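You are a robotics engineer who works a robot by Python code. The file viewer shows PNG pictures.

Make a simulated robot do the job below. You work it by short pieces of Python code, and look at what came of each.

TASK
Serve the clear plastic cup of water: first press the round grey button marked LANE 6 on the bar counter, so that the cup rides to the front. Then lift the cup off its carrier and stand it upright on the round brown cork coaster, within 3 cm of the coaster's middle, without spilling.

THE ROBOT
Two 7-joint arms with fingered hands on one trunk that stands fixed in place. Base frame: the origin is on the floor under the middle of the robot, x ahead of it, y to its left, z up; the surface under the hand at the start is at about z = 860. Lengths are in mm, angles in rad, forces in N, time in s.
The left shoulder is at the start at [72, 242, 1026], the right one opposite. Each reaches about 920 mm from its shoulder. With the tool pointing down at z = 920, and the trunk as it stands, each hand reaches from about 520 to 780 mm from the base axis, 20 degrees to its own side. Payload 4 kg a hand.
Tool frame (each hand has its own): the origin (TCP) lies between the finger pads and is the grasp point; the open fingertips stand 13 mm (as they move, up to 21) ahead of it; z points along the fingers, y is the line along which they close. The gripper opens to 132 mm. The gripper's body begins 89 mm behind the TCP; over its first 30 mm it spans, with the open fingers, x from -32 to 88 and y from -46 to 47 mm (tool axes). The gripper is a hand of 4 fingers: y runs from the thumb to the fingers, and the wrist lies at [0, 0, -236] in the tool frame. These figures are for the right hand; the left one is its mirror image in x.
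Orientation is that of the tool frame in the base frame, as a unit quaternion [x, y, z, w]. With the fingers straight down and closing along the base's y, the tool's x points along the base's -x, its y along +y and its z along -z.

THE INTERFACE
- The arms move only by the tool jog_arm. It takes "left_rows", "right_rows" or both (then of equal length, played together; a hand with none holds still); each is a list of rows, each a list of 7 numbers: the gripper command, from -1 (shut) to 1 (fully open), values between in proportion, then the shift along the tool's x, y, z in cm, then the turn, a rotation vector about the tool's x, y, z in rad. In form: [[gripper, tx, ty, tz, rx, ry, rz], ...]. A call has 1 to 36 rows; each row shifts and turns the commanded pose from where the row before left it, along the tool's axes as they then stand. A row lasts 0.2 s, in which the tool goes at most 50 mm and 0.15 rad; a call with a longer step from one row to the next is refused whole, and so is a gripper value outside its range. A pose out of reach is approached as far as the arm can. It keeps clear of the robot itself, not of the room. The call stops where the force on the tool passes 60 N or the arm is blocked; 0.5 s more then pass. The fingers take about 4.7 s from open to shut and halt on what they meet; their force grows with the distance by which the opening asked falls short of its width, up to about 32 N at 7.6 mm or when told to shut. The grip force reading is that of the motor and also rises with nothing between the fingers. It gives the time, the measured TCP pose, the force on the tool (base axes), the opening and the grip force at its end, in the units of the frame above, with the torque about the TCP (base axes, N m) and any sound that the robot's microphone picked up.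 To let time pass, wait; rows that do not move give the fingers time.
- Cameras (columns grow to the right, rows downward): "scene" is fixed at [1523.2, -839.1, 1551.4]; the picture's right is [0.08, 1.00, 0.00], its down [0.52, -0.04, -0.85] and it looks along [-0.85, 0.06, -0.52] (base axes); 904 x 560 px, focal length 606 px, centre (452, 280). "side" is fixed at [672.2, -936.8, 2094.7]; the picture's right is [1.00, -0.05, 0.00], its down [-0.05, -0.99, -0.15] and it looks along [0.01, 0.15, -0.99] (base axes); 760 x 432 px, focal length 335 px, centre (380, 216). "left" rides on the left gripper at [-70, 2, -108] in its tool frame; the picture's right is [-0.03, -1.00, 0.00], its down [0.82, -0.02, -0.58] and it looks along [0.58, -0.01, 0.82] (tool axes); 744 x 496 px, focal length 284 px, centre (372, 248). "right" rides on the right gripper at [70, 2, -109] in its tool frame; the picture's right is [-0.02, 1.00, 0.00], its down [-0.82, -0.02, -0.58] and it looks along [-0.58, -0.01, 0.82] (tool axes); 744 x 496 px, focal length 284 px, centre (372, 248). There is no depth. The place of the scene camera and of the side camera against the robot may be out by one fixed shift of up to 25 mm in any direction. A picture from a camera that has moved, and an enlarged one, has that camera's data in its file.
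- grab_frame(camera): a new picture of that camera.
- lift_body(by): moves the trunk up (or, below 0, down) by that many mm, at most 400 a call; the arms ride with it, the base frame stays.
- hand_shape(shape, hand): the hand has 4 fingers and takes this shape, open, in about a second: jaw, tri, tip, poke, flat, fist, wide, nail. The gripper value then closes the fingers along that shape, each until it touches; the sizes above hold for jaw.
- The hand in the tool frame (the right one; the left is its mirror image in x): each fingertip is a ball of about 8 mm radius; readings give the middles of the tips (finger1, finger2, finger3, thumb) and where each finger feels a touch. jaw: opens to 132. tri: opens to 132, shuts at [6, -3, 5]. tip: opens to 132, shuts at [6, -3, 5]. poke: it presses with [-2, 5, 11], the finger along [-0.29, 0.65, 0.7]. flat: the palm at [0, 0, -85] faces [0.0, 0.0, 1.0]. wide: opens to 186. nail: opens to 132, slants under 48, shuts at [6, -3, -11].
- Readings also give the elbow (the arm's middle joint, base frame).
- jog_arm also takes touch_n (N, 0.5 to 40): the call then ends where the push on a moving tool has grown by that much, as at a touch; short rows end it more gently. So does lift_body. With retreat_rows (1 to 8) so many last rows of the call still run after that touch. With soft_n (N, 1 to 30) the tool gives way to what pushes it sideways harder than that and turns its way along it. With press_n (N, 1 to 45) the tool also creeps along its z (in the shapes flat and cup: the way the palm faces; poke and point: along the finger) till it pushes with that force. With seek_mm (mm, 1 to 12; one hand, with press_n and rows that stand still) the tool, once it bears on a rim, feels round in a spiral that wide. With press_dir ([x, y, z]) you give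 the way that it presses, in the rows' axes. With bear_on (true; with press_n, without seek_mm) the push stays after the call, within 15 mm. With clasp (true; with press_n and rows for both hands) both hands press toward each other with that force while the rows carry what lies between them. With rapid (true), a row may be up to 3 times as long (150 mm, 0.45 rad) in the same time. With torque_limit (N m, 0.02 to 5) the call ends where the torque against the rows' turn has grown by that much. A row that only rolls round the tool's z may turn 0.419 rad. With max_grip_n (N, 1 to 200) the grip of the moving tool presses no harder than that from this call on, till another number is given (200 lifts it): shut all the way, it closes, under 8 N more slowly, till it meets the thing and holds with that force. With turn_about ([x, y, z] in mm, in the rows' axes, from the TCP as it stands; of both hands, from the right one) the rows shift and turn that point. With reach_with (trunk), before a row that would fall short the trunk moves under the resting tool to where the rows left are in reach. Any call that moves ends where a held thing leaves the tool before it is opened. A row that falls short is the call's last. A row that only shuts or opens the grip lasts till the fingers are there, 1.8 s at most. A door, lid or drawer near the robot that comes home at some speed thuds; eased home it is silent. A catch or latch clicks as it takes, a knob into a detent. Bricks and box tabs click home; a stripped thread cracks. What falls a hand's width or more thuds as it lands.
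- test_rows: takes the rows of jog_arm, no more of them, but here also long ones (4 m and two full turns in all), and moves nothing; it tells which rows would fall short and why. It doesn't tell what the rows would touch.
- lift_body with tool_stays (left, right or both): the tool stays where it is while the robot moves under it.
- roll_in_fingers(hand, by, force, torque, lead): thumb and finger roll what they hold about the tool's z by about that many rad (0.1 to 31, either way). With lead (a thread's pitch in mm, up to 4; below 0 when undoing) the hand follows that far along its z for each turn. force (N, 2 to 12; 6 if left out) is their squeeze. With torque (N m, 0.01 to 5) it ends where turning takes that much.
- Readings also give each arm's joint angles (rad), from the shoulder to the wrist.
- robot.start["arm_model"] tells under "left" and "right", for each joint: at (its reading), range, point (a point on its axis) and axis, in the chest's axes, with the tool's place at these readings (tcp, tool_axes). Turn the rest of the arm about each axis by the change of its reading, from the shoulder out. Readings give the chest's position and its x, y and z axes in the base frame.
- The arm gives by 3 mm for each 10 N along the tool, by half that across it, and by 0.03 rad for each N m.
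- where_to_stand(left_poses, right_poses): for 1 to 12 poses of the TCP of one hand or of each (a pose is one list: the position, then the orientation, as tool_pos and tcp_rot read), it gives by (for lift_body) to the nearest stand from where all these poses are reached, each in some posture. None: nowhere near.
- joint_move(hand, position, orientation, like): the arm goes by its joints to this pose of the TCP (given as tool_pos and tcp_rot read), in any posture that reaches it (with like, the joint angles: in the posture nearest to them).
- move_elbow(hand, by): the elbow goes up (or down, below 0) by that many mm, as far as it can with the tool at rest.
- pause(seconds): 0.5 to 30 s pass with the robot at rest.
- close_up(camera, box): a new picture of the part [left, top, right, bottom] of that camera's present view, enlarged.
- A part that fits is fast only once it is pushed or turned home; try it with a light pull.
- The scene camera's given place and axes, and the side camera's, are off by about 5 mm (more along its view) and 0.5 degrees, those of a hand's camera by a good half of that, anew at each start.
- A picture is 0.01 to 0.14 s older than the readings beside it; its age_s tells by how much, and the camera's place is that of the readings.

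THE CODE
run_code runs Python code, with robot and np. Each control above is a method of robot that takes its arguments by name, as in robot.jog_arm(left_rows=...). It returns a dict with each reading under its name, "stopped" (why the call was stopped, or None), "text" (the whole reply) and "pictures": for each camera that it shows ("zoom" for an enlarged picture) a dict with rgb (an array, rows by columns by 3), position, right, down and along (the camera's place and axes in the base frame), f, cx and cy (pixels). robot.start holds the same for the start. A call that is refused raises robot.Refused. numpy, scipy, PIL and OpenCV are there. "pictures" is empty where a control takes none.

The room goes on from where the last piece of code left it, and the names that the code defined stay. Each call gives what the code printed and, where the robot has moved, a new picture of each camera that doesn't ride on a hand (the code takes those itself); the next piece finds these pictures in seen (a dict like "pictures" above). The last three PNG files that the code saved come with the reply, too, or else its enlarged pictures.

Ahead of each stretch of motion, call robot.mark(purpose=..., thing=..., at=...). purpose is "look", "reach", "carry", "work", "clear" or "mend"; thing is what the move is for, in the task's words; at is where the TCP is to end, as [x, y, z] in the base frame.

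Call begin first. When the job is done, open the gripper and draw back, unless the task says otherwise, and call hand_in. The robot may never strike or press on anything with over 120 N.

Request:
begin()

```text
The code runs in /workdir/runs/start0.
clock: 0.0
left_tool_pos: [468.4, -54.9, 1155.1]
left_tcp_rot: [0.0, 1.0, -0.001, 0.0]
left_wrist_force: [-0.6, 1.0, 0.0]
left_moment: [0.02, 0.01, 0.0]
left_gripper_width: 131.8
left_gripper_force: 0.0
left_shape: jaw
left_fingertips: [[-17.5, 73.4, 4.4], [18.1, 74.0, 5.4], [17.8, -74.2, 4.9], [-17.7, -73.7, 5.6]]
left_joint angles: [2.405, -0.003, -1.365, 1.072, -1.061, 2.011, -0.312]
left_elbow: [354.0, 209.9, 1239.7]
right_tool_pos: [430.5, -515.8, 1153.5]
right_tcp_rot: [0.001, 1.0, -0.001, 0.0]
right_wrist_force: [0.4, 0.3, -0.5]
right_moment: [-0.02, 0.01, 0.04]
right_gripper_width: 131.9
right_gripper_force: 0.1
right_shape: jaw
right_fingertips: [[17.4, 73.6, 4.5], [-17.7, 74.3, 4.6], [-17.3, -73.5, 5.1], [18.5, -74.0, 5.0]]
right_joint angles: [0.143, 2.513, 0.017, 1.288, -0.641, 1.751, 1.419]
right_elbow: [119.3, -448.9, 1310.5]
trunk travel left (down, up): [-255.0, 500.0]
chest position: [53.0, 0.9, 1028.7]
chest axes: [[0.9795, 0.0, -0.2013], [0.0, 1.0, 0.0001], [0.2013, 0.0, 0.9795]]
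at 0 s; pictures: scene, side
```

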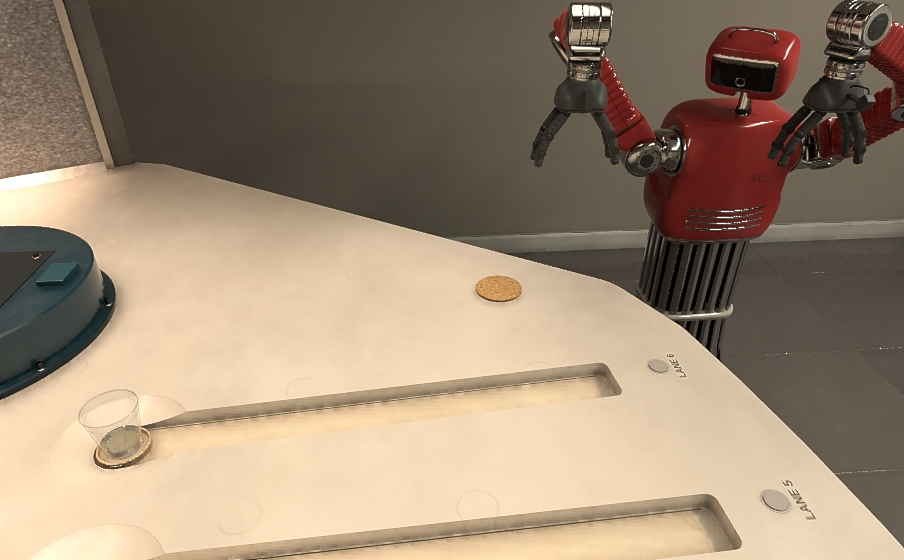

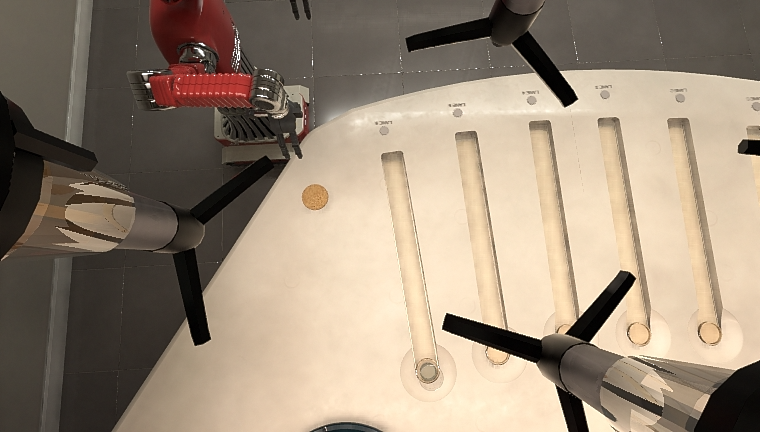

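```python
from PIL import Image
import json
print({k:v for k,v in robot.start.items() if k not in('pictures','text')})
def save(p,n): Image.fromarray(p['rgb']).save(n)
P=robot.start['pictures']
for k in P: print(k,{a:b for a,b in P[k].items() if a!='rgb'})
z1=robot.close_up(camera='scene',box=[560,320,740,420])['pictures']['zoom']
z2=robot.close_up(camera='scene',box=[40,370,200,490])['pictures']['zoom']
z3=robot.close_up(camera='side',box=[280,100,480,230])['pictures']['zoom']
save(z1,'a.png');save(z2,'b.png');save(z3,'c.png')
```

```text
{'stopped': None, 'clock': 0.0, 'left_tool_pos': [468.4, -54.9, 1155.1], 'left_tcp_rot': [0.0, 1.0, -0.001, 0.0], 'left_wrist_force': [-0.6, 1.0, 0.0], 'left_moment': [0.02, 0.01, 0.0], 'left_gripper_width': 131.8, 'left_gripper_force': 0.0, 'left_shape': 'jaw', 'left_fingertips': [[-17.5, 73.4, 4.4], [18.1, 74.0, 5.4], [17.8, -74.2, 4.9], [-17.7, -73.7, 5.6]], 'left_joint angles': [2.405, -0.003, -1.365, 1.072, -1.061, 2.011, -0.312], 'left_elbow': [354.0, 209.9, 1239.7], 'right_tool_pos': [430.5, -515.8, 1153.5], 'right_tcp_rot': [0.001, 1.0, -0.001, 0.0], 'right_wrist_force': [0.4, 0.3, -0.5], 'right_moment': [-0.02, 0.01, 0.04], 'right_gripper_width': 131.9, 'right_gripper_force': 0.1, 'right_shape': 'jaw', 'right_fingertips': [[17.4, 73.6, 4.5], [-17.7, 74.3, 4.6], [-17.3, -73.5, 5.1], [18.5, -74.0, 5.0]], 'right_joint angles': [0.143, 2.513, 0.017, 1.288, -0.641, 1.751, 1.419], 'right_elbow': [119.3, -448.9, 1310.5], 'trunk travel left (down, up)': [-255.0, 500.0], 'chest position': [53.0, 0.9, 1028.7], 'chest axes': [[0.9795, 0.0, -0.2013], [0.0, 1.0, 0.0001], [0.2013, 0.0, 0.9795]], 'arm_model': {'left': {'at': [2.40559, -0.00297, -1.3652, 1.07181, -1.06116, 2.01079, -0.31189], 'range': [[-1.15192, 2.96706], [-0.40143, 2.56563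], [-2.56563, 2.56563], [0.03491, 2.51327], [-2.86234, 2.86234], [-2.00713, 2.00713], [-3.00197, 3.00197]], 'point': [[18.8, 170.5, 1.3], [18.8, 242.4, 1.3], [89.9, 242.1, 80.0], [251.2, 211.2, 267.8], [291.1, 135.6, 335.3], [332.4, -55.5, 440.3], [343.5, -55.5, 386.5]], 'axis': [[0.0, -1.0, 0.0001], [-0.7417, 0.0, 0.6707], [-0.6707, 0.003, -0.7417], [0.7257, -0.2042, -0.657], [-0.1862, 0.861, -0.4733], [0.9322, 0.307, 0.1917], [-0.2014, 0.0001, 0.9795]], 'slides': [False, False, False, False, False, False, False], 'tcp': [380.0, -55.5, 208.8], 'tool_axes': [[-0.9795, -0.0001, -0.2014], [-0.0001, 1.0, -0.0001], [0.2014, -0.0001, -0.9795]]}, 'right': {'at': [0.14277, 2.51345, 0.01763, 1.28753, -0.63984, 1.75057, 1.41825], 'range': [[-1.15192, 2.96706], [-0.40143, 2.56563], [-2.56563, 2.56563], [0.03491, 2.51327], [-2.86234, 2.86234], [-2.00713, 2.00713], [-3.00197, 3.00197]], 'point': [[18.8, -170.4, 1.4], [18.8, -242.3, 1.4], [6.5, -304.7, 86.3], [8.3, -449.7, 289.3], [92.0, -482.9, 350.4], [295.4, -516.3, 432.8], [306.5, -516.3, 378.9]], 'axis': [[0.0, -1.0, 0.0001], [-0.9897, 0.0, -0.1433], [-0.1159, -0.5876, 0.8008], [-0.1016, 0.8091, 0.5789], [0.9163, -0.1505, 0.3712], [0.1498, 0.9882, 0.0308], [0.2016, 0.0, -0.9795]], 'slides': [False, False, False, False, False, False, False], 'tcp': [343.0, -516.3, 201.3], 'tool_axes': [[-0.9795, 0.0009, -0.2016], [0.0009, 1.0, 0.0002], [0.2016, 0.0, -0.9795]]}}}
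scene {'position': array([1523.2, -839.1, 1551.4]), 'right': array([0.0757, 0.9971, 0.    ]), 'down': array([ 0.5229, -0.0397, -0.8515]), 'along': array([-0.8491,  0.0644, -0.5244]), 'f': 606.4, 'cx': 452.0, 'cy': 280.0, 'age_s': 0.127}
right {'position': array([ 361.7, -514.4, 1265.2]), 'right': array([ 2.740e-02,  9.997e-01, -8.000e-04]), 'down': array([ 0.8172, -0.022 ,  0.576 ]), 'along': array([ 0.5758, -0.0165, -0.8175]), 'f': 284.5, 'cx': 372.0, 'cy': 248.0, 'age_s': 0.116}
left {'position': array([ 539. ,  -54.1, 1263.4]), 'right': array([ 2.440e-02, -9.997e-01, -1.000e-04]), 'down': array([-0.8161, -0.02  ,  0.5776]), 'along': array([-0.5774, -0.0139, -0.8163]), 'f': 284.5, 'cx': 372.0, 'cy': 248.0, 'age_s': 0.096}
side {'position': array([ 672.2, -936.8, 2094.7]), 'right': array([ 0.9985, -0.0544,  0.    ]), 'down': array([-0.0538, -0.9865, -0.1549]), 'along': array([ 0.0084,  0.1546, -0.9879]), 'f': 335.2, 'cx': 380.0, 'cy': 216.0, 'age_s': 0.124}
at 0 s; pictures: a.png, b.png, c.png
```

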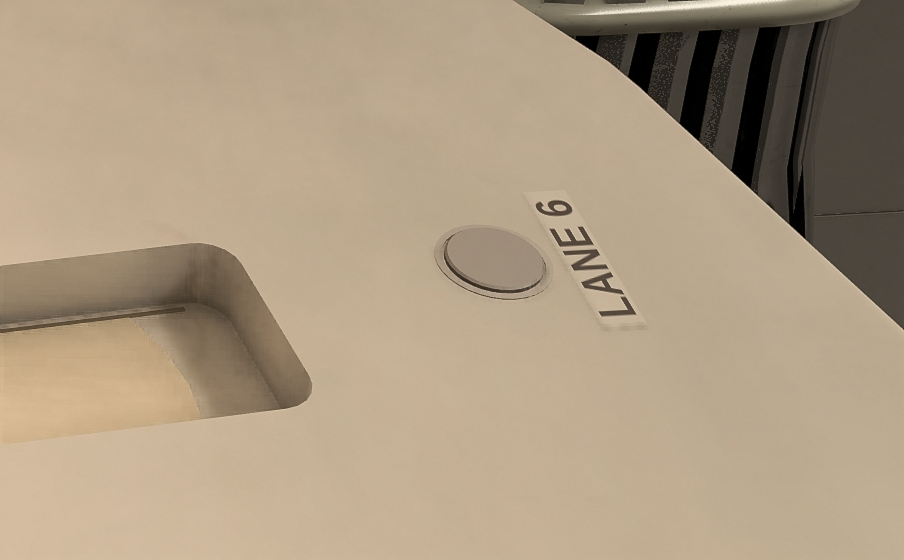

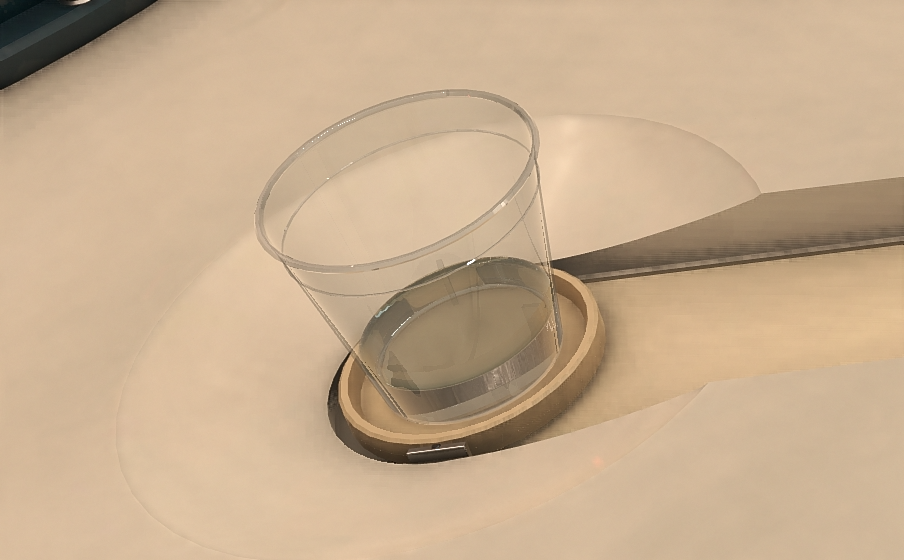

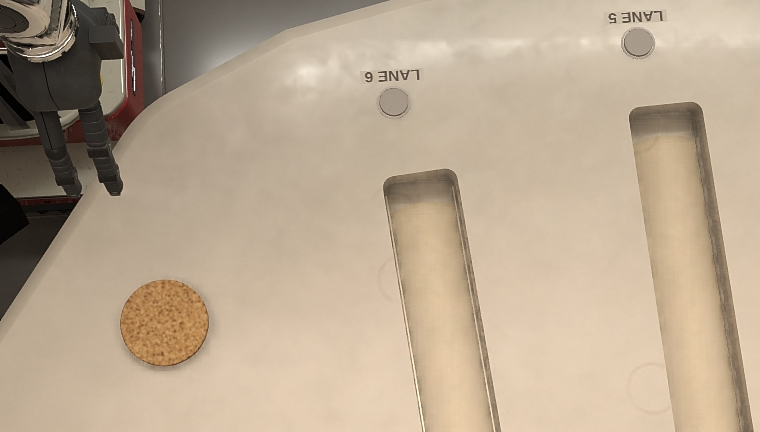

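```python
def ray(p,u,v):
    d=np.array(p['along'])+np.array(p['right'])*(u-p['cx'])/p['f']+np.array(p['down'])*(v-p['cy'])/p['f']
    return np.array(p['position']),d/np.linalg.norm(d)
def onz(p,u,v,z):
    o,d=ray(p,u,v); return o+d*(z-o[2])/d[2]
def tri(*obs):
    A=np.zeros((3,3));b=np.zeros(3);rs=[ray(*o) for o in obs]
    for o,d in rs:
        M=np.eye(3)-np.outer(d,d);A+=M;b+=M@o
    x=np.linalg.solve(A,b)
    return x.round(1),[round(float(np.linalg.norm(np.cross(x-o,d))),1) for o,d in rs]
def proj(p,x):
    r=np.array(x)-np.array(p['position']);z=r@np.array(p['along'])
    return np.array([p['cx']+p['f']*(r@np.array(p['right']))/z,p['cy']+p['f']*(r@np.array(p['down']))/z]).T
print('button',tri((z1,495,258),(z3,394,101)))
print('coaster',tri((P['scene'],498.5,288),(z3,164.5,322)))
print('button5',tri((P['scene'],775,500),(z3,638,41)))
print('slot corners',tri((z1,222,246),(z3,386,178)),tri((z1,310,398),(z3,455,170)))
z4=robot.close_up(camera='side',box=[385,345,475,400])['pictures']['zoom']
save(z4,'a.png');save(P['left'],'b.png');save(P['right'],'c.png')
```

```text
button (array([ 717.2, -409.2,  858.5]), [1.4, 1.4])
coaster (array([ 443. , -657.7,  859.6]), [0.1, 0.1])
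button5 (array([1008.2, -352.4,  858.8]), [3.2, 3.2])
slot corners (array([ 702.7, -502.7,  858. ]), [1.8, 1.8]) (array([ 783.1, -497.1,  858.5]), [1.3, 1.3])
at 0 s; pictures: a.png, b.png, c.png
```

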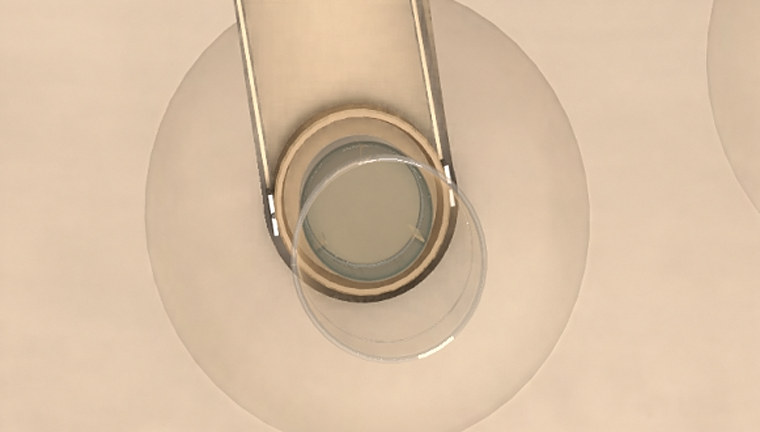

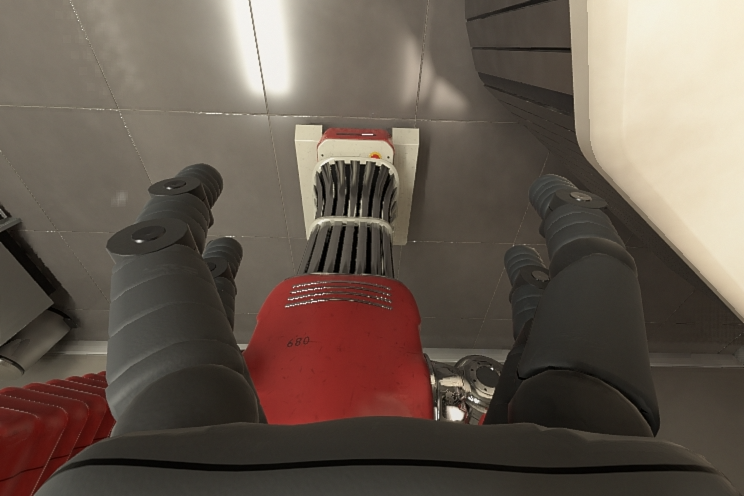

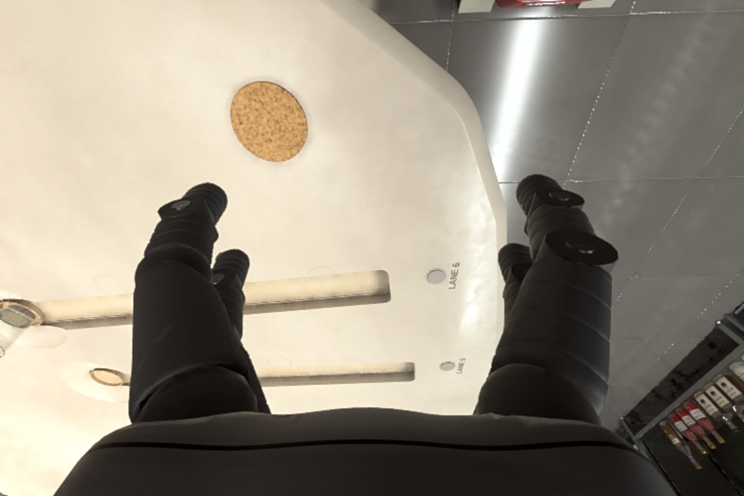

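```python
r1=robot.close_up(camera='right',box=[360,240,480,320])['pictures']['zoom']
r2=robot.close_up(camera='right',box=[200,70,350,170])['pictures']['zoom']
z5=robot.close_up(camera='scene',box=[500,60,680,180])['pictures']['zoom']
save(r1,'a.png');save(r2,'b.png');save(z5,'c.png')
print('rim',tri((z2,397,181),(z4,390,259)))
print('carrier',tri((z2,470,355),(z4,364,199)))
```

```text
rim (array([  821. , -1300.1,   917.4]), [2.8, 2.8])
carrier (array([  821.3, -1298.6,   839.4]), [2.5, 2.5])
at 0 s; pictures: a.png, b.png, c.png
```

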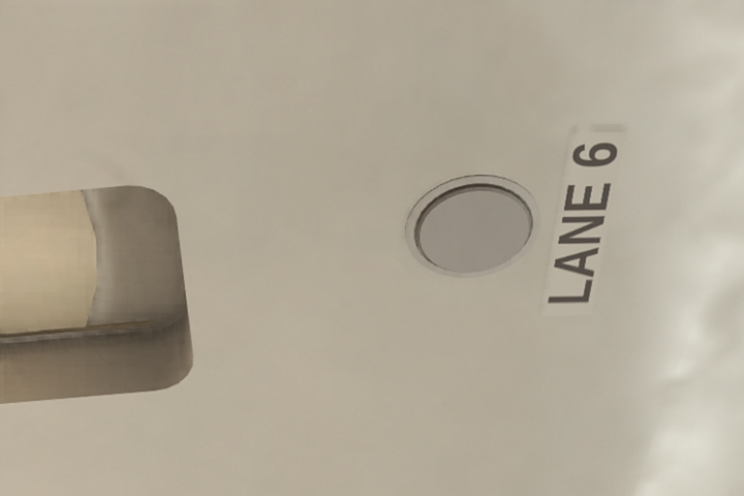

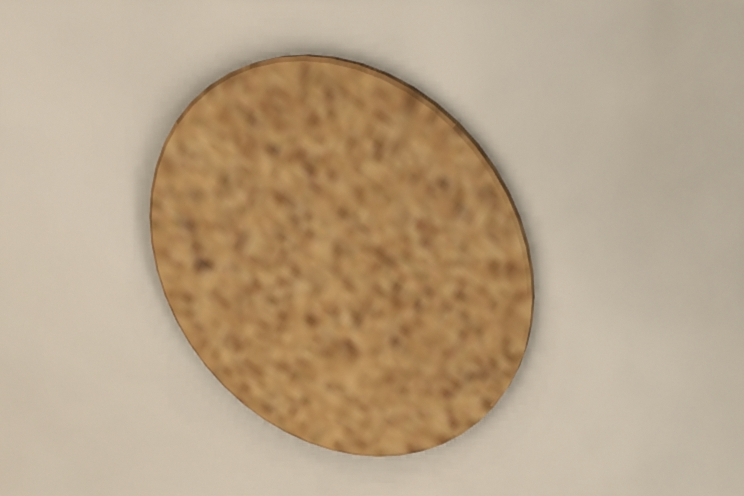

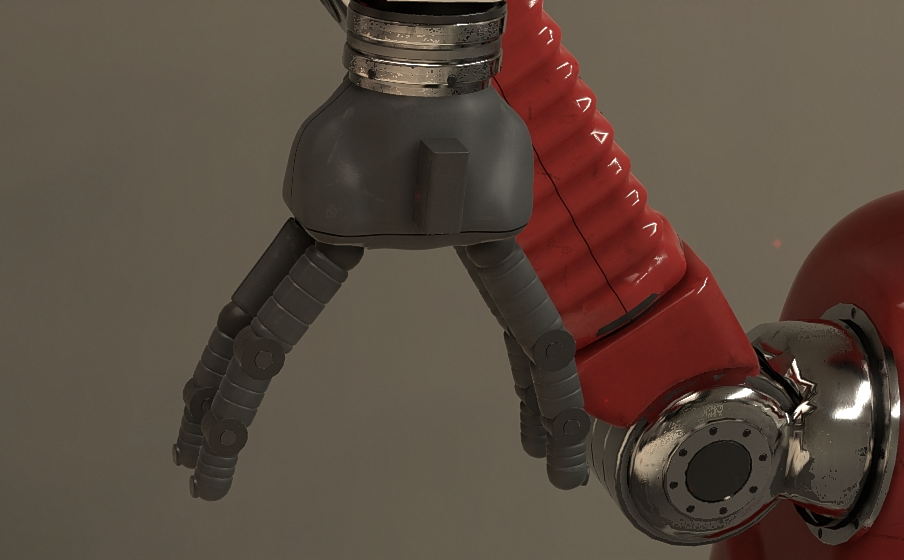

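```python
from scipy.spatial.transform import Rotation as Rot
for z in (850,860,865,870,880):
    print(z,onz(r1,474,231,z).round(1),onz(r2,342,257,z).round(1))
s=robot.start
R=Rot.from_quat(s['right_tcp_rot']).as_matrix();p=np.array(s['right_tool_pos'])
for t in s['right_fingertips']:
    w=p+R@np.array(t);print(w.round(1),proj(z5,w).round(),proj(z3,w).round())
z6=robot.close_up(camera='side',box=[250,100,340,170])['pictures']['zoom']
save(z6,'a.png')
for t in s['right_fingertips']:
    w=p+R@np.array(t);print(proj(z6,w).round())
```

```text
850 [ 726.3 -400.7  850. ] [ 440.5 -657.1  850. ]
860 [ 717.5 -403.5  860. ] [ 438.6 -653.7  860. ]
865 [ 713.1 -404.8  865. ] [ 437.6 -652.   865. ]
870 [ 708.7 -406.2  870. ] [ 436.7 -650.3  870. ]
880 [ 700.  -408.9  880. ] [ 434.8 -646.8  880. ]
[ 413.2 -442.2 1148.9] [556. 419.] [65. 24.]
[ 448.3 -441.5 1148.8] [584. 448.] [104.  21.]
[ 447.7 -589.3 1148.5] [224. 458.] [106. 178.]
[ 411.9 -589.8 1148.6] [205. 427.] [ 65. 180.]
[319.  44.]
[391.  40.]
[395. 330.]
[320. 335.]
at 0 s; pictures: a.png
```

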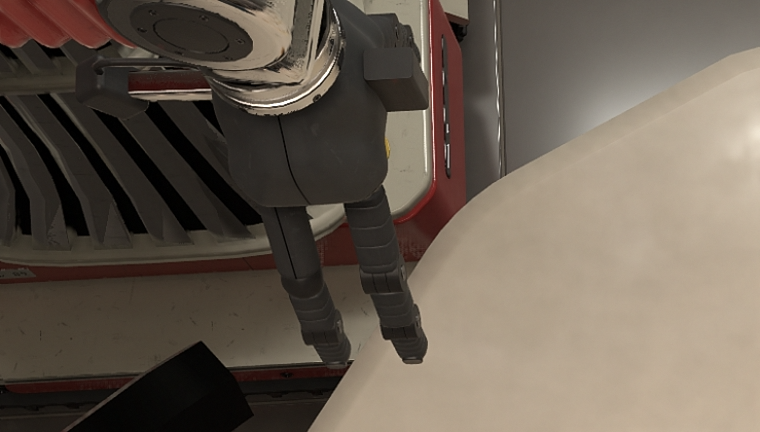

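```python
from scipy.spatial.transform import Slerp
from scipy.interpolate import CubicSpline
def frame(yaw,tilt,roll=0):
    # fingers along yaw, tilted down by tilt; roll 0: camera on top
    y,t=np.radians([yaw,tilt])
    z=np.array([np.cos(y)*np.cos(t),np.sin(y)*np.cos(t),-np.sin(t)])
    x=np.array([np.cos(y)*np.sin(t),np.sin(y)*np.sin(t),np.cos(t)])
    return Rot.from_matrix(np.c_[x,np.cross(z,x),z])*Rot.from_rotvec([0,0,np.radians(roll)])
def pose(r): return np.array(r['right_tool_pos'],float),Rot.from_quat(r['right_tcp_rot'])
def torows(p0,R0,ps,Rs,g):
    rows=[];gs=np.broadcast_to(g,(len(ps),))
    for p,Rr,gg in zip(ps,Rs,gs):
        rows.append([float(gg)]+list(map(float,R0.inv().apply(p-p0)/10))+list(map(float,(R0.inv()*Rr).as_rotvec())))
        p0,R0=p,Rr
    return rows
def ease(n):
    t=np.arange(1,n+1)/n; return (1-np.cos(np.pi*t))/2
def bez(cp,s):
    cp=[np.array(c,float) for c in cp]
    while len(cp)>1: cp=[a*(1-s)+b*s for a,b in zip(cp,cp[1:])]
    return cp[0]
def path(p0,R0,cps,R1,n,g,rend=1.0):
    ss=ease(n);sl=Slerp([0,1],Rot.concatenate([R0,R1]))
    return torows(p0,R0,[bez([p0]+list(cps),s) for s in ss],[sl(min(1,s/rend)) for s in ss],g)
def mx(rows):
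    a=np.array(rows);return np.linalg.norm(a[:,1:4],axis=1).max().round(2),np.linalg.norm(a[:,4:],axis=1).max().round(3)
def show(r): print({k:v for k,v in r.items() if k.startswith('right') or k in('stopped','clock','chest position') or 'sound' in k})
B=np.array([712.5,-404.5,865]);CO=np.array([437.3,-651.7,866])
p0,R0=pose(robot.start)
Rb=frame(-15,55,90);Rg=frame(-25,28,0)
print(Rb.as_matrix().round(2),'finger',Rb.apply([-.29,.65,.7]).round(2),(R0.inv()*Rb).magnitude(),(Rb.inv()*Rg).magnitude())
pb=B-Rb.apply([-2,5,11])
rows=path(p0,R0,[pb+[-60,-10,220],pb+[0,0,50]],Rb,20,1);print(mx(rows))
rows+=torows(pb+[0,0,50],Rb,[pb,pb+[0,0,50],np.array([640,-490,950.]),np.array([742,-538,893.]),np.array([742,-538,960.]),np.array([437,-652,960.]),np.array([437,-652,920.])],[Rb,Rb,Rg,Rg,Rg,frame(-48,28),frame(-48,28)],1)
t=robot.test_rows(right_rows=rows);print(t['text'])
```

```text
[[-0.26 -0.79  0.55]
 [-0.97  0.21 -0.15]
 [ 0.   -0.57 -0.82]] finger [-0.05  0.31 -0.95] 1.426340011968642 1.5172308473757508
(np.float64(3.03), np.float64(0.112))
every row is in reach
right fingertips at the last pose, as now bent (base frame): [[390.0, -711.0, 935.0], [379.0, -699.0, 904.0], [489.0, -600.0, 904.0], [500.0, -612.0, 936.0]]
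at 0 s; pictures: scene, side
```

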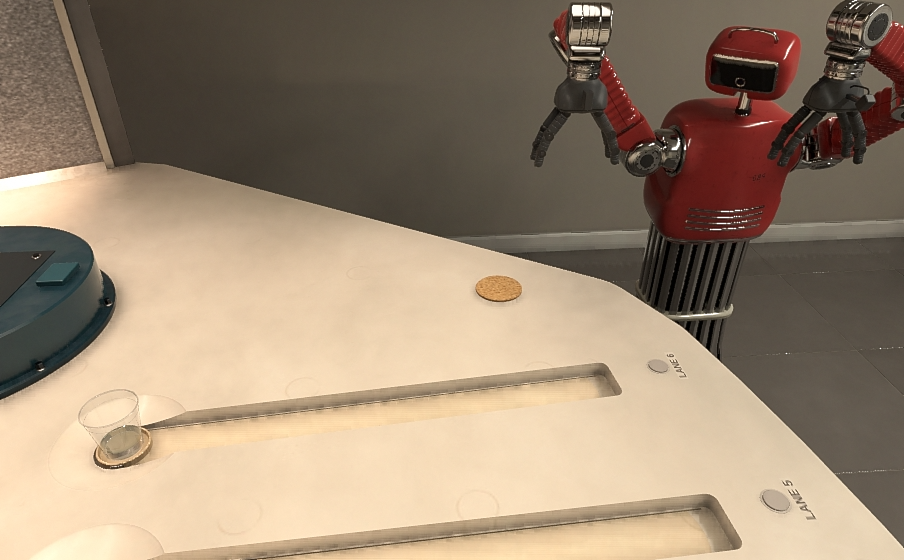

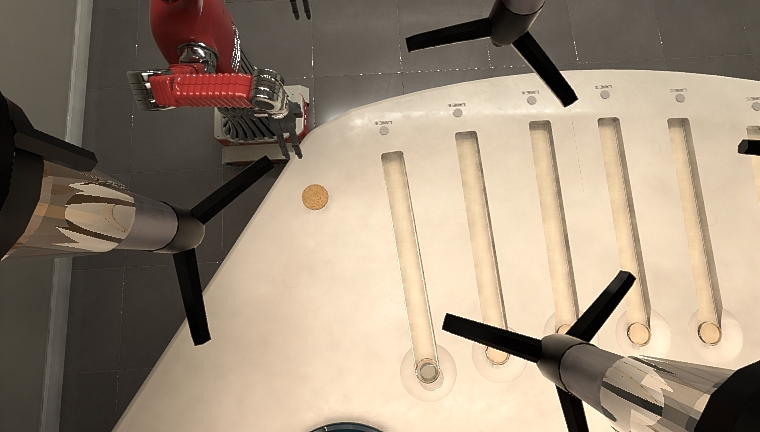

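```python
robot.mark(purpose='reach',thing='round grey button marked LANE 6',at=[float(v) for v in (pb+[0,0,40]).round()])
r=robot.hand_shape(shape='poke',hand='right');print(r['text'])
save(robot.close_up(camera='scene',box=[500,60,680,180])['pictures']['zoom'],'a.png')
save(robot.grab_frame(camera='right')['pictures']['right'],'b.png')
```

```text
clock: 1.6
left_tool_pos: [468.5, -54.9, 1155.1]
left_tcp_rot: [0.0, 1.0, -0.001, -0.001]
left_wrist_force: [0.3, 0.1, -0.4]
left_moment: [-0.02, -0.02, 0.0]
left_gripper_width: 131.8
left_gripper_force: 0.1
left_shape: jaw
left_fingertips: [[-17.5, 73.4, 4.4], [18.1, 74.0, 5.4], [17.8, -74.2, 4.9], [-17.7, -73.7, 5.6]]
left_joint angles: [2.405, -0.003, -1.365, 1.07, -1.061, 2.012, -0.312]
left_elbow: [354.0, 209.9, 1239.7]
right_tool_pos: [430.7, -515.7, 1153.7]
right_tcp_rot: [0.001, 1.0, -0.001, -0.001]
right_wrist_force: [0.9, 0.2, -0.1]
right_moment: [-0.05, -0.03, 0.04]
right_gripper_width: 0.0
right_gripper_force: 0.0
right_shape: poke
right_fingertips: [[18.0, 12.2, -29.1], [-17.9, 9.9, -30.9], [-17.7, -8.8, -30.9], [1.7, 1.7, 3.7]]
right_joint angles: [0.141, 2.515, 0.017, 1.286, -0.639, 1.752, 1.417]
right_elbow: [120.7, -449.7, 1311.1]
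trunk travel left (down, up): [-255.0, 500.0]
chest position: [53.0, 0.9, 1028.7]
chest axes: [[0.9795, 0.0, -0.2013], [0.0, 1.0, 0.0001], [0.2013, -0.0001, 0.9795]]
at 2 s; pictures: scene, side, a.png, b.png
```

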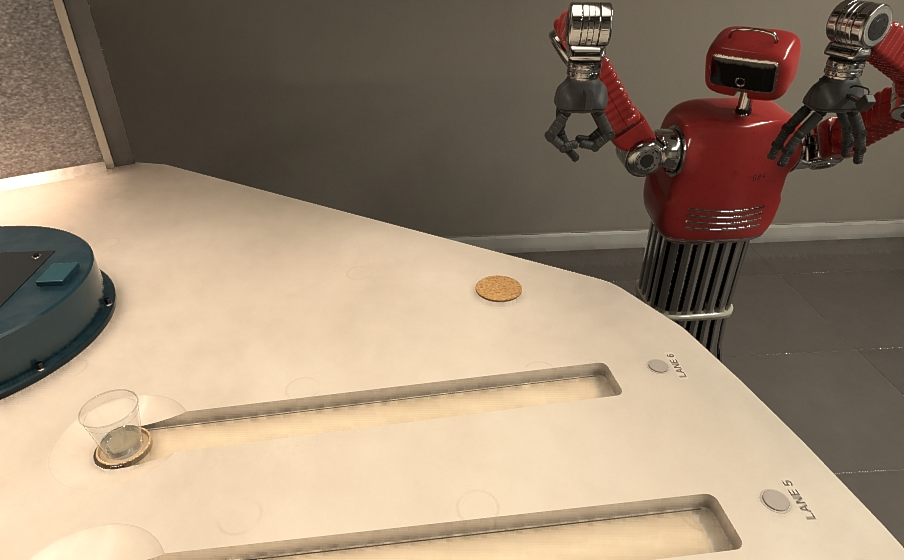

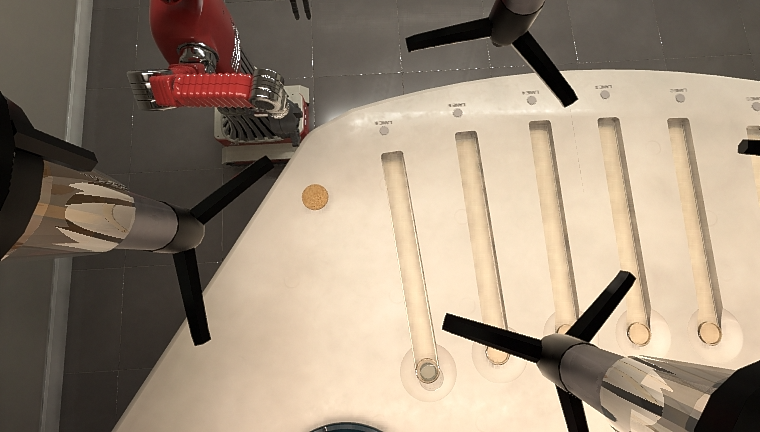

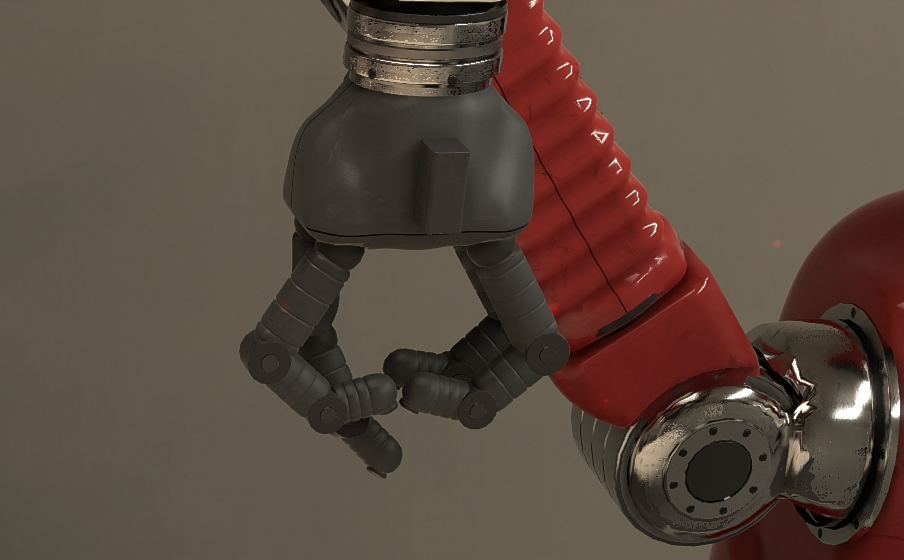

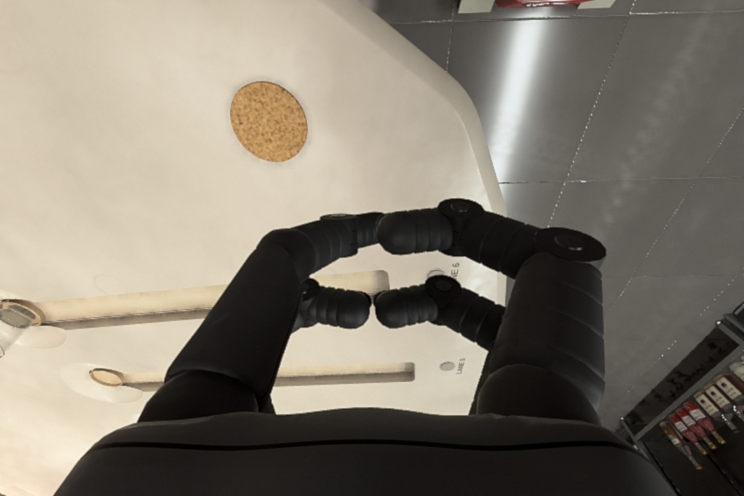

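```python
def ease(n,a=0.25):
    t=(np.arange(n)+.5)/n; v=np.sin(np.pi/2*np.minimum(1,np.minimum(t,1-t)/a)); return np.cumsum(v)/v.sum()
p0,R0=pose(r)
Rb=frame(-15,72,40)
tip=np.array([1.7,1.7,3.7])
pb=B+[0,0,8]-Rb.apply(tip)
rows=path(p0,R0,[pb+[-40,-10,220],pb+[0,0,30]],Rb,20,1);print(mx(rows),pb)
t=robot.test_rows(right_rows=rows+torows(pb+[0,0,30],Rb,[pb-[0,0,8],pb+[0,0,50],np.array([640,-490,950.]),np.array([742,-538,893.]),np.array([742,-538,960.]),np.array([437,-652,960.]),np.array([437,-652,920.])],[Rb,Rb,Rg,Rg,Rg,frame(-48,28),frame(-48,28)],1));print(t['text'])
if t['text'].startswith('every row'):
    robot.mark(purpose='reach',thing='round grey button marked LANE 6',at=[float(v) for v in (pb+[0,0,30]).round()])
    r=robot.jog_arm(right_rows=rows);show(r)
    a=robot.close_up(camera='scene',box=[570,290,750,400])['pictures']['zoom'];save(a,'a.png')
    h1=robot.grab_frame(camera='right')['pictures']['right'];save(h1,'b.png')
    p,Rr=pose(r);w=p+Rr.apply(r['right_fingertips'][3]);print(w,proj(a,w),proj(a,B),proj(h1,B),proj(h1,w))
```

```text
(np.float64(2.89), np.float64(0.134)) [ 711.82298081 -401.8390918   876.45415873]
every row is in reach
right fingertips at the last pose, as now bent (base frame): [[416.0, -648.0, 952.0], [405.0, -632.0, 921.0], [420.0, -619.0, 921.0], [439.0, -656.0, 922.0]]
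{'stopped': None, 'clock': 6.7, 'right_tool_pos': [711.6, -400.6, 910.6], 'right_tcp_rot': [0.876, -0.456, 0.153, -0.035], 'right_wrist_force': [-0.7, 0.6, -0.3], 'right_moment': [0.0, 0.0, 0.01], 'right_gripper_width': 0.0, 'right_gripper_force': 0.1, 'right_shape': 'poke', 'right_fingertips': [[18.3, 11.4, -33.2], [-18.5, 10.4, -32.8], [-18.3, -11.0, -33.1], [0.3, 0.2, 5.5]], 'right_joint angles': [-0.794, 2.435, 0.84, 1.201, -1.227, 1.178, -0.265], 'right_elbow': [320.2, -457.9, 1161.6], "right joints allow a turn about the tool's z of": [3.316, -2.793], 'chest position': [53.1, 1.0, 1029.0]}
[ 713.25349369 -401.38944203  905.40165989] [490.55578402 268.818919  ] [459.85505269 359.05727527] [389.75452775 204.46274982] [371.70492177 228.04906487]
at 7 s; pictures: scene, side, a.png, b.png
```

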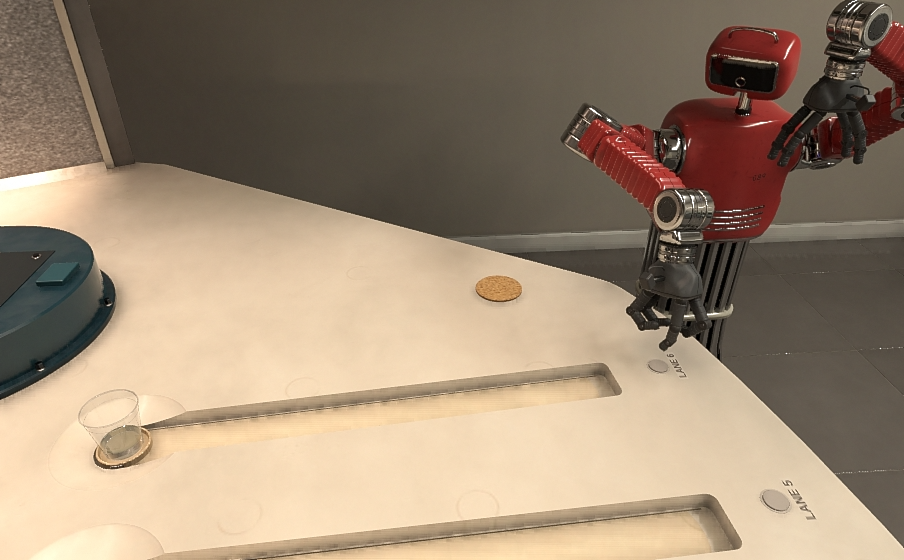

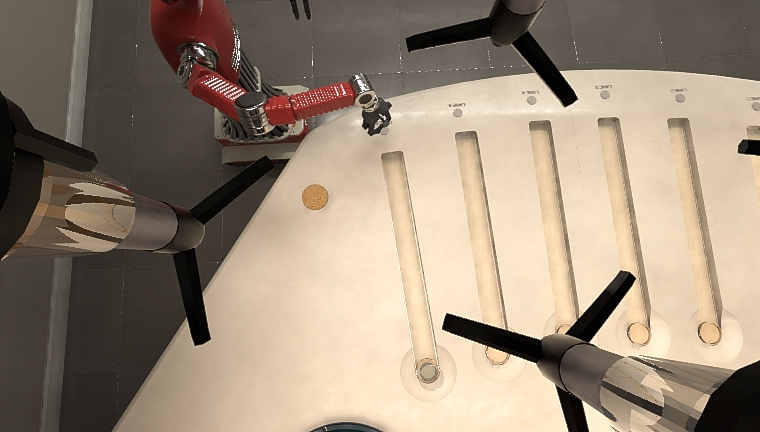

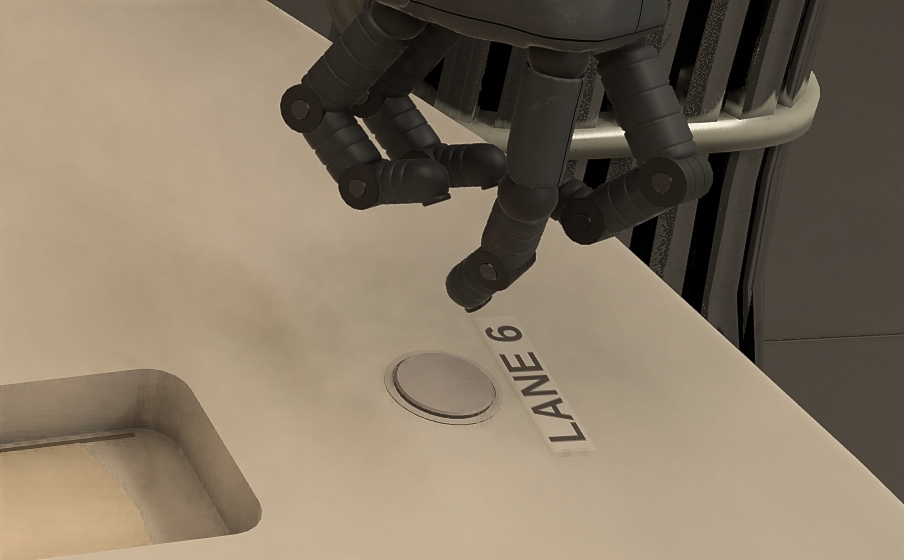

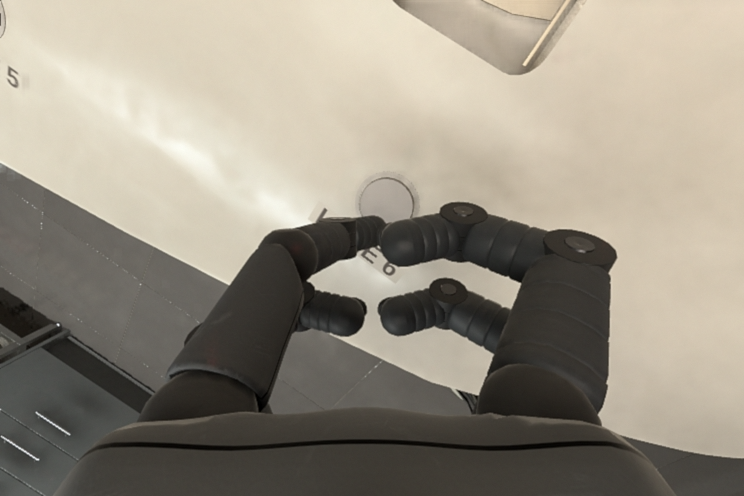

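```python
B2,e=tri((h1,387,203),(r1,474,231));print(B2,e)
p0,R0=pose(r);w=p0+R0.apply(r['right_fingertips'][3])
d=np.array([713.3,-404.2,865+8])-w;pc=p0+d
ps=[p0+d*s for s in np.linspace(0,0.85,7)[1:]]
z=ps[-1][2]
while z>pc[2]-10:
    z-=2;ps.append(np.array([pc[0],pc[1],z]))
last=ps[-1]
ps+=[last+[0,0,h] for h in (6,18,32,42)]
rows=torows(p0,R0,ps,[R0]*len(ps),1)
robot.mark(purpose='work',thing='round grey button marked LANE 6',at=[float(v) for v in (pc-[0,0,3]).round()])
r=robot.jog_arm(right_rows=rows,touch_n=7,retreat_rows=4);print(r['text'])
```

```text
[ 714.3 -404.2  863.7] [0.3, 0.3]
clock: 11.0
left_tool_pos: [468.6, -55.0, 1155.2]
left_tcp_rot: [0.0, 1.0, -0.001, -0.001]
left_wrist_force: [-0.3, 0.1, -0.4]
left_moment: [-0.04, -0.01, 0.02]
left_gripper_width: 131.8
left_gripper_force: 0.0
left_shape: jaw
left_fingertips: [[-17.5, 73.4, 4.4], [18.1, 74.0, 5.4], [17.8, -74.2, 4.9], [-17.7, -73.7, 5.6]]
left_joint angles: [2.405, -0.003, -1.365, 1.072, -1.061, 2.011, -0.312]
left_elbow: [354.0, 209.9, 1239.7]
right_tool_pos: [711.1, -405.0, 916.0]
right_tcp_rot: [0.876, -0.455, 0.154, -0.036]
right_wrist_force: [-0.1, -0.3, -0.6]
right_moment: [-0.01, -0.03, 0.0]
right_gripper_width: 0.0
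right_gripper_force: 0.1
right_shape: poke
right_fingertips: [[18.3, 11.4, -33.2], [-18.5, 10.4, -32.8], [-18.3, -11.0, -33.1], [0.7, -0.2, 4.8]]
right_joint angles: [-0.771, 2.436, 0.815, 1.204, -1.208, 1.173, -0.274]
right_elbow: [320.0, -452.4, 1168.2]
right joints allow a turn about the tool's z of: [3.316, -2.618]
a touch in row 13; it went on from row 15
trunk travel left (down, up): [-255.0, 500.0]
chest position: [53.2, 0.9, 1029.0]
chest axes: [[0.9796, 0.0, -0.2011], [0.0, 1.0, 0.0001], [0.2011, -0.0001, 0.9796]]
heard: click
at 11 s; pictures: scene, side
```

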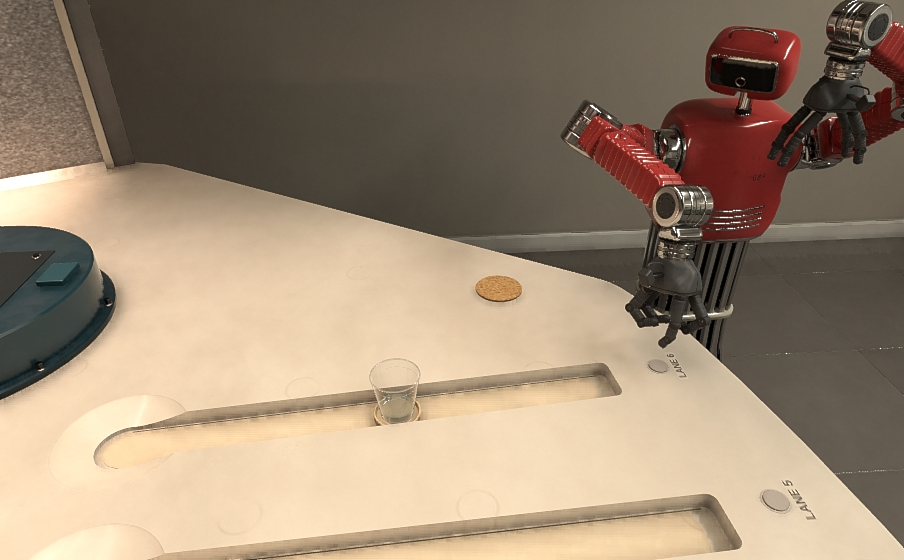

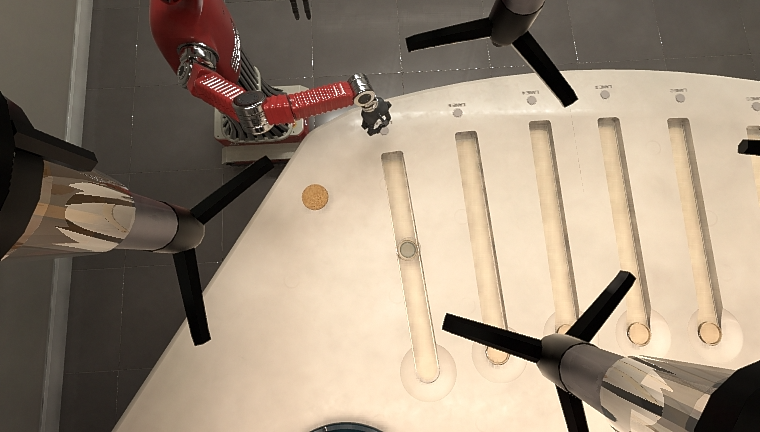

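```python
robot.mark(purpose='reach',thing='clear plastic cup of water',at=[742.,-538.,893.])
r=robot.hand_shape(shape='jaw',hand='right');show(r);print(r['text'][-150:])
import time;time.sleep(2.5)
c1=robot.close_up(camera='scene',box=[510,310,670,410])['pictures']['zoom'];save(c1,'a.png')
c2=robot.close_up(camera='side',box=[340,130,450,193])['pictures']['zoom'];save(c2,'b.png')
h2=robot.grab_frame(camera='right')['pictures']['right'];save(h2,'c.png')
```

```text
{'stopped': None, 'clock': 12.9, 'right_tool_pos': [711.1, -404.7, 915.6], 'right_tcp_rot': [0.876, -0.455, 0.154, -0.036], 'right_wrist_force': [-0.1, -0.7, 0.7], 'right_moment': [0.02, -0.02, 0.0], 'right_gripper_width': 130.0, 'right_gripper_force': 0.0, 'right_shape': 'jaw', 'right_fingertips': [[18.1, 72.5, 5.0], [-17.3, 72.8, 5.4], [-18.3, -72.2, 4.7], [15.8, -72.7, 6.2]], 'right_joint angles': [-0.771, 2.436, 0.815, 1.206, -1.21, 1.173, -0.272], 'right_elbow': [320.0, -452.4, 1168.2], 'chest position': [53.2, 0.9, 1029.0]}
ft (down, up): [-255.0, 500.0]
chest position: [53.2, 0.9, 1029.0]
chest axes: [[0.9796, 0.0, -0.2012], [0.0, 1.0, 0.0001], [0.2012, -0.0001, 0.9796]]
at 13 s; pictures: scene, side, a.png, b.png, c.png
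```

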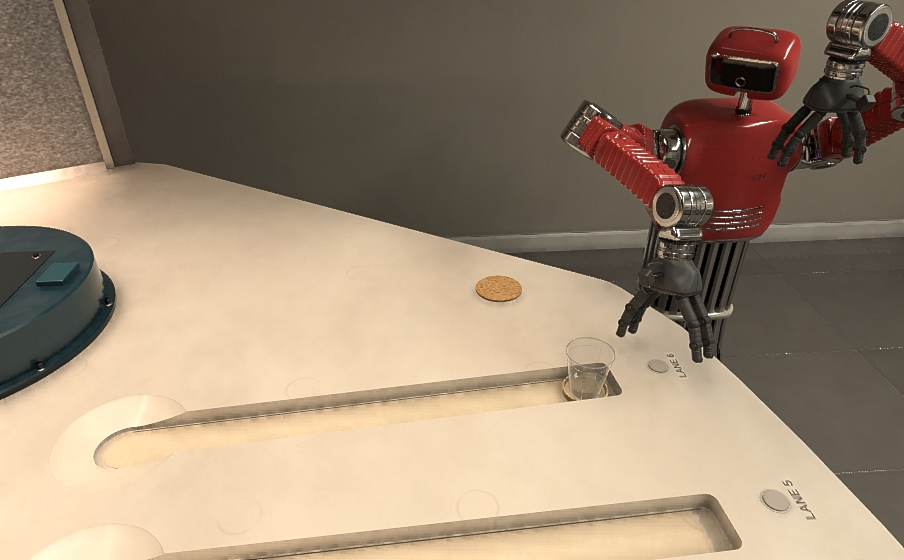

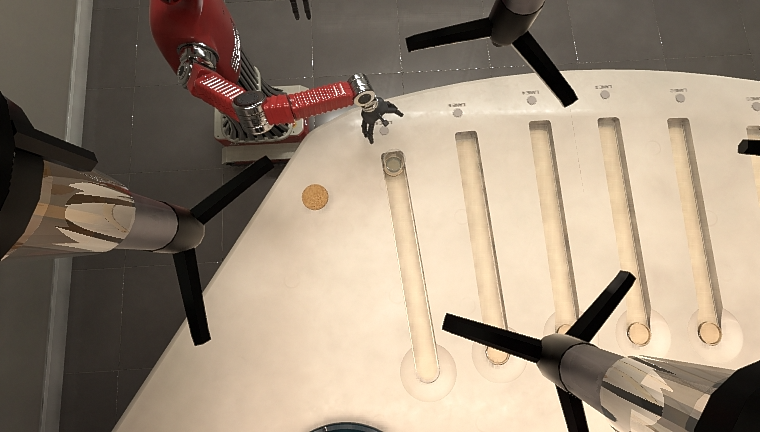

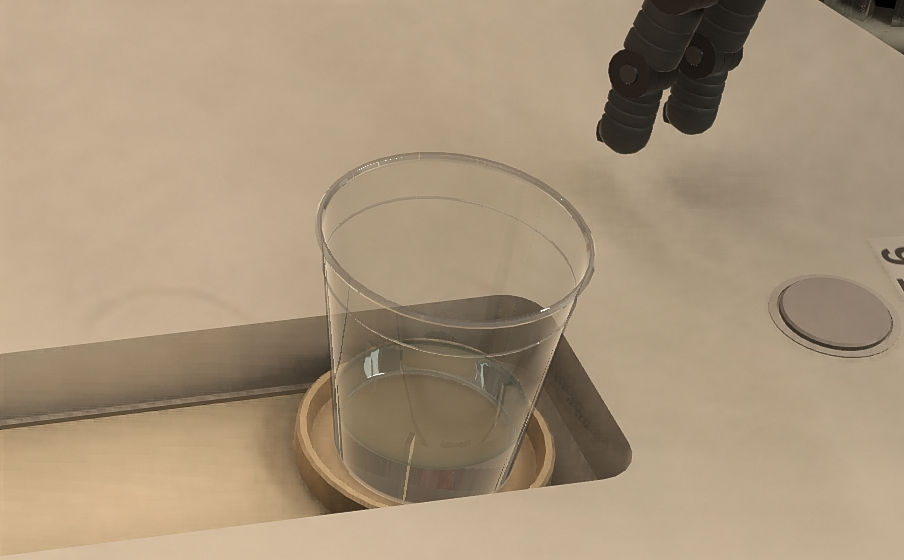

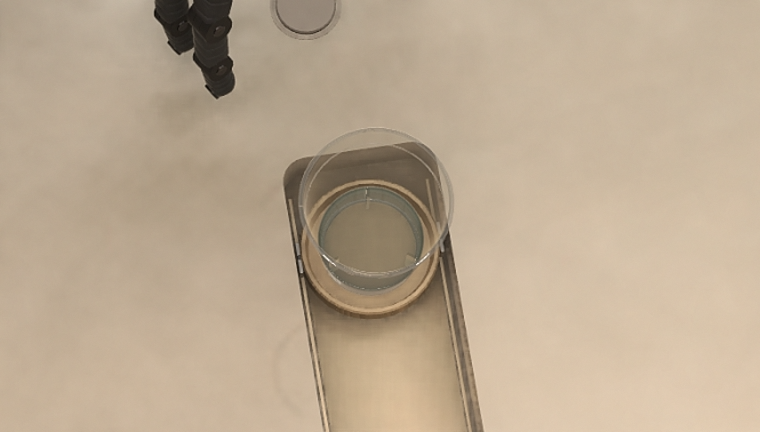

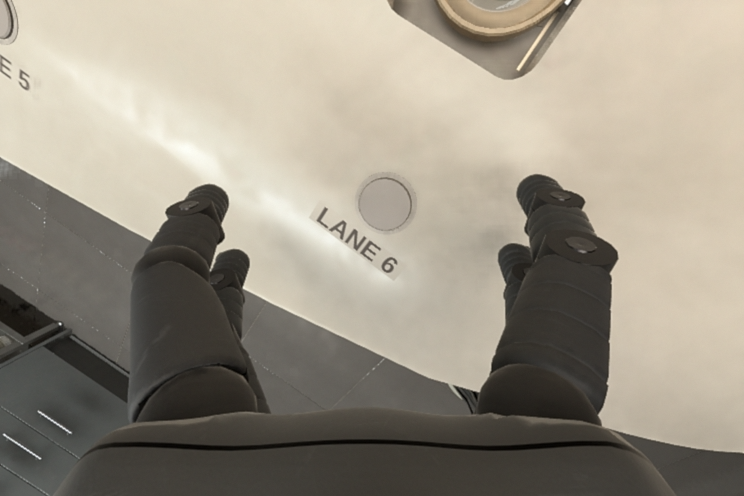

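```python
import cv2
c1b=robot.close_up(camera='scene',box=[510,310,670,410])['pictures']['zoom']
off=np.array([714,-404.3,864])-np.array([717.2,-409.2,858.5])
rim,e=tri((c1,456,240),(c2,377,202));print(rim,e,rim+off)
print('carrier',tri((c1,425,440),(c2,371,247)))
print('water',tri((c1,433,403),(c2,372,236)))
def circ(c,rad): 
    a=np.linspace(0,2*np.pi,60);return np.array(c)+np.c_[np.cos(a),np.sin(a),0*a]*rad
def draw(p,cs,n):
    im=p['rgb'].copy()
    for c in cs:
        for q in proj(p,c): cv2.circle(im,(int(q[0]),int(q[1])),1,(0,0,255),-1)
    Image.fromarray(im).save(n)
draw(c1b,[circ(rim,41),circ(rim-[0,0,86],26)],'a.png')
draw(c2,[circ(rim,41),circ(rim-[0,0,86],26)],'b.png')
q=np.array([821,-1300.1,917.4]);draw(z2,[circ(q,41),circ(q-[0,0,86],26)],'c.png')
```

```text
[ 746.6 -547.8  918.6] [0.7, 0.7] [ 743.4 -542.9  924.1]
carrier (array([ 746.5, -548. ,  840. ]), [0.7, 0.7])
water (array([ 746.5, -546.8,  855.1]), [1.1, 1.1])
at 13 s; pictures: a.png, b.png, c.png
```

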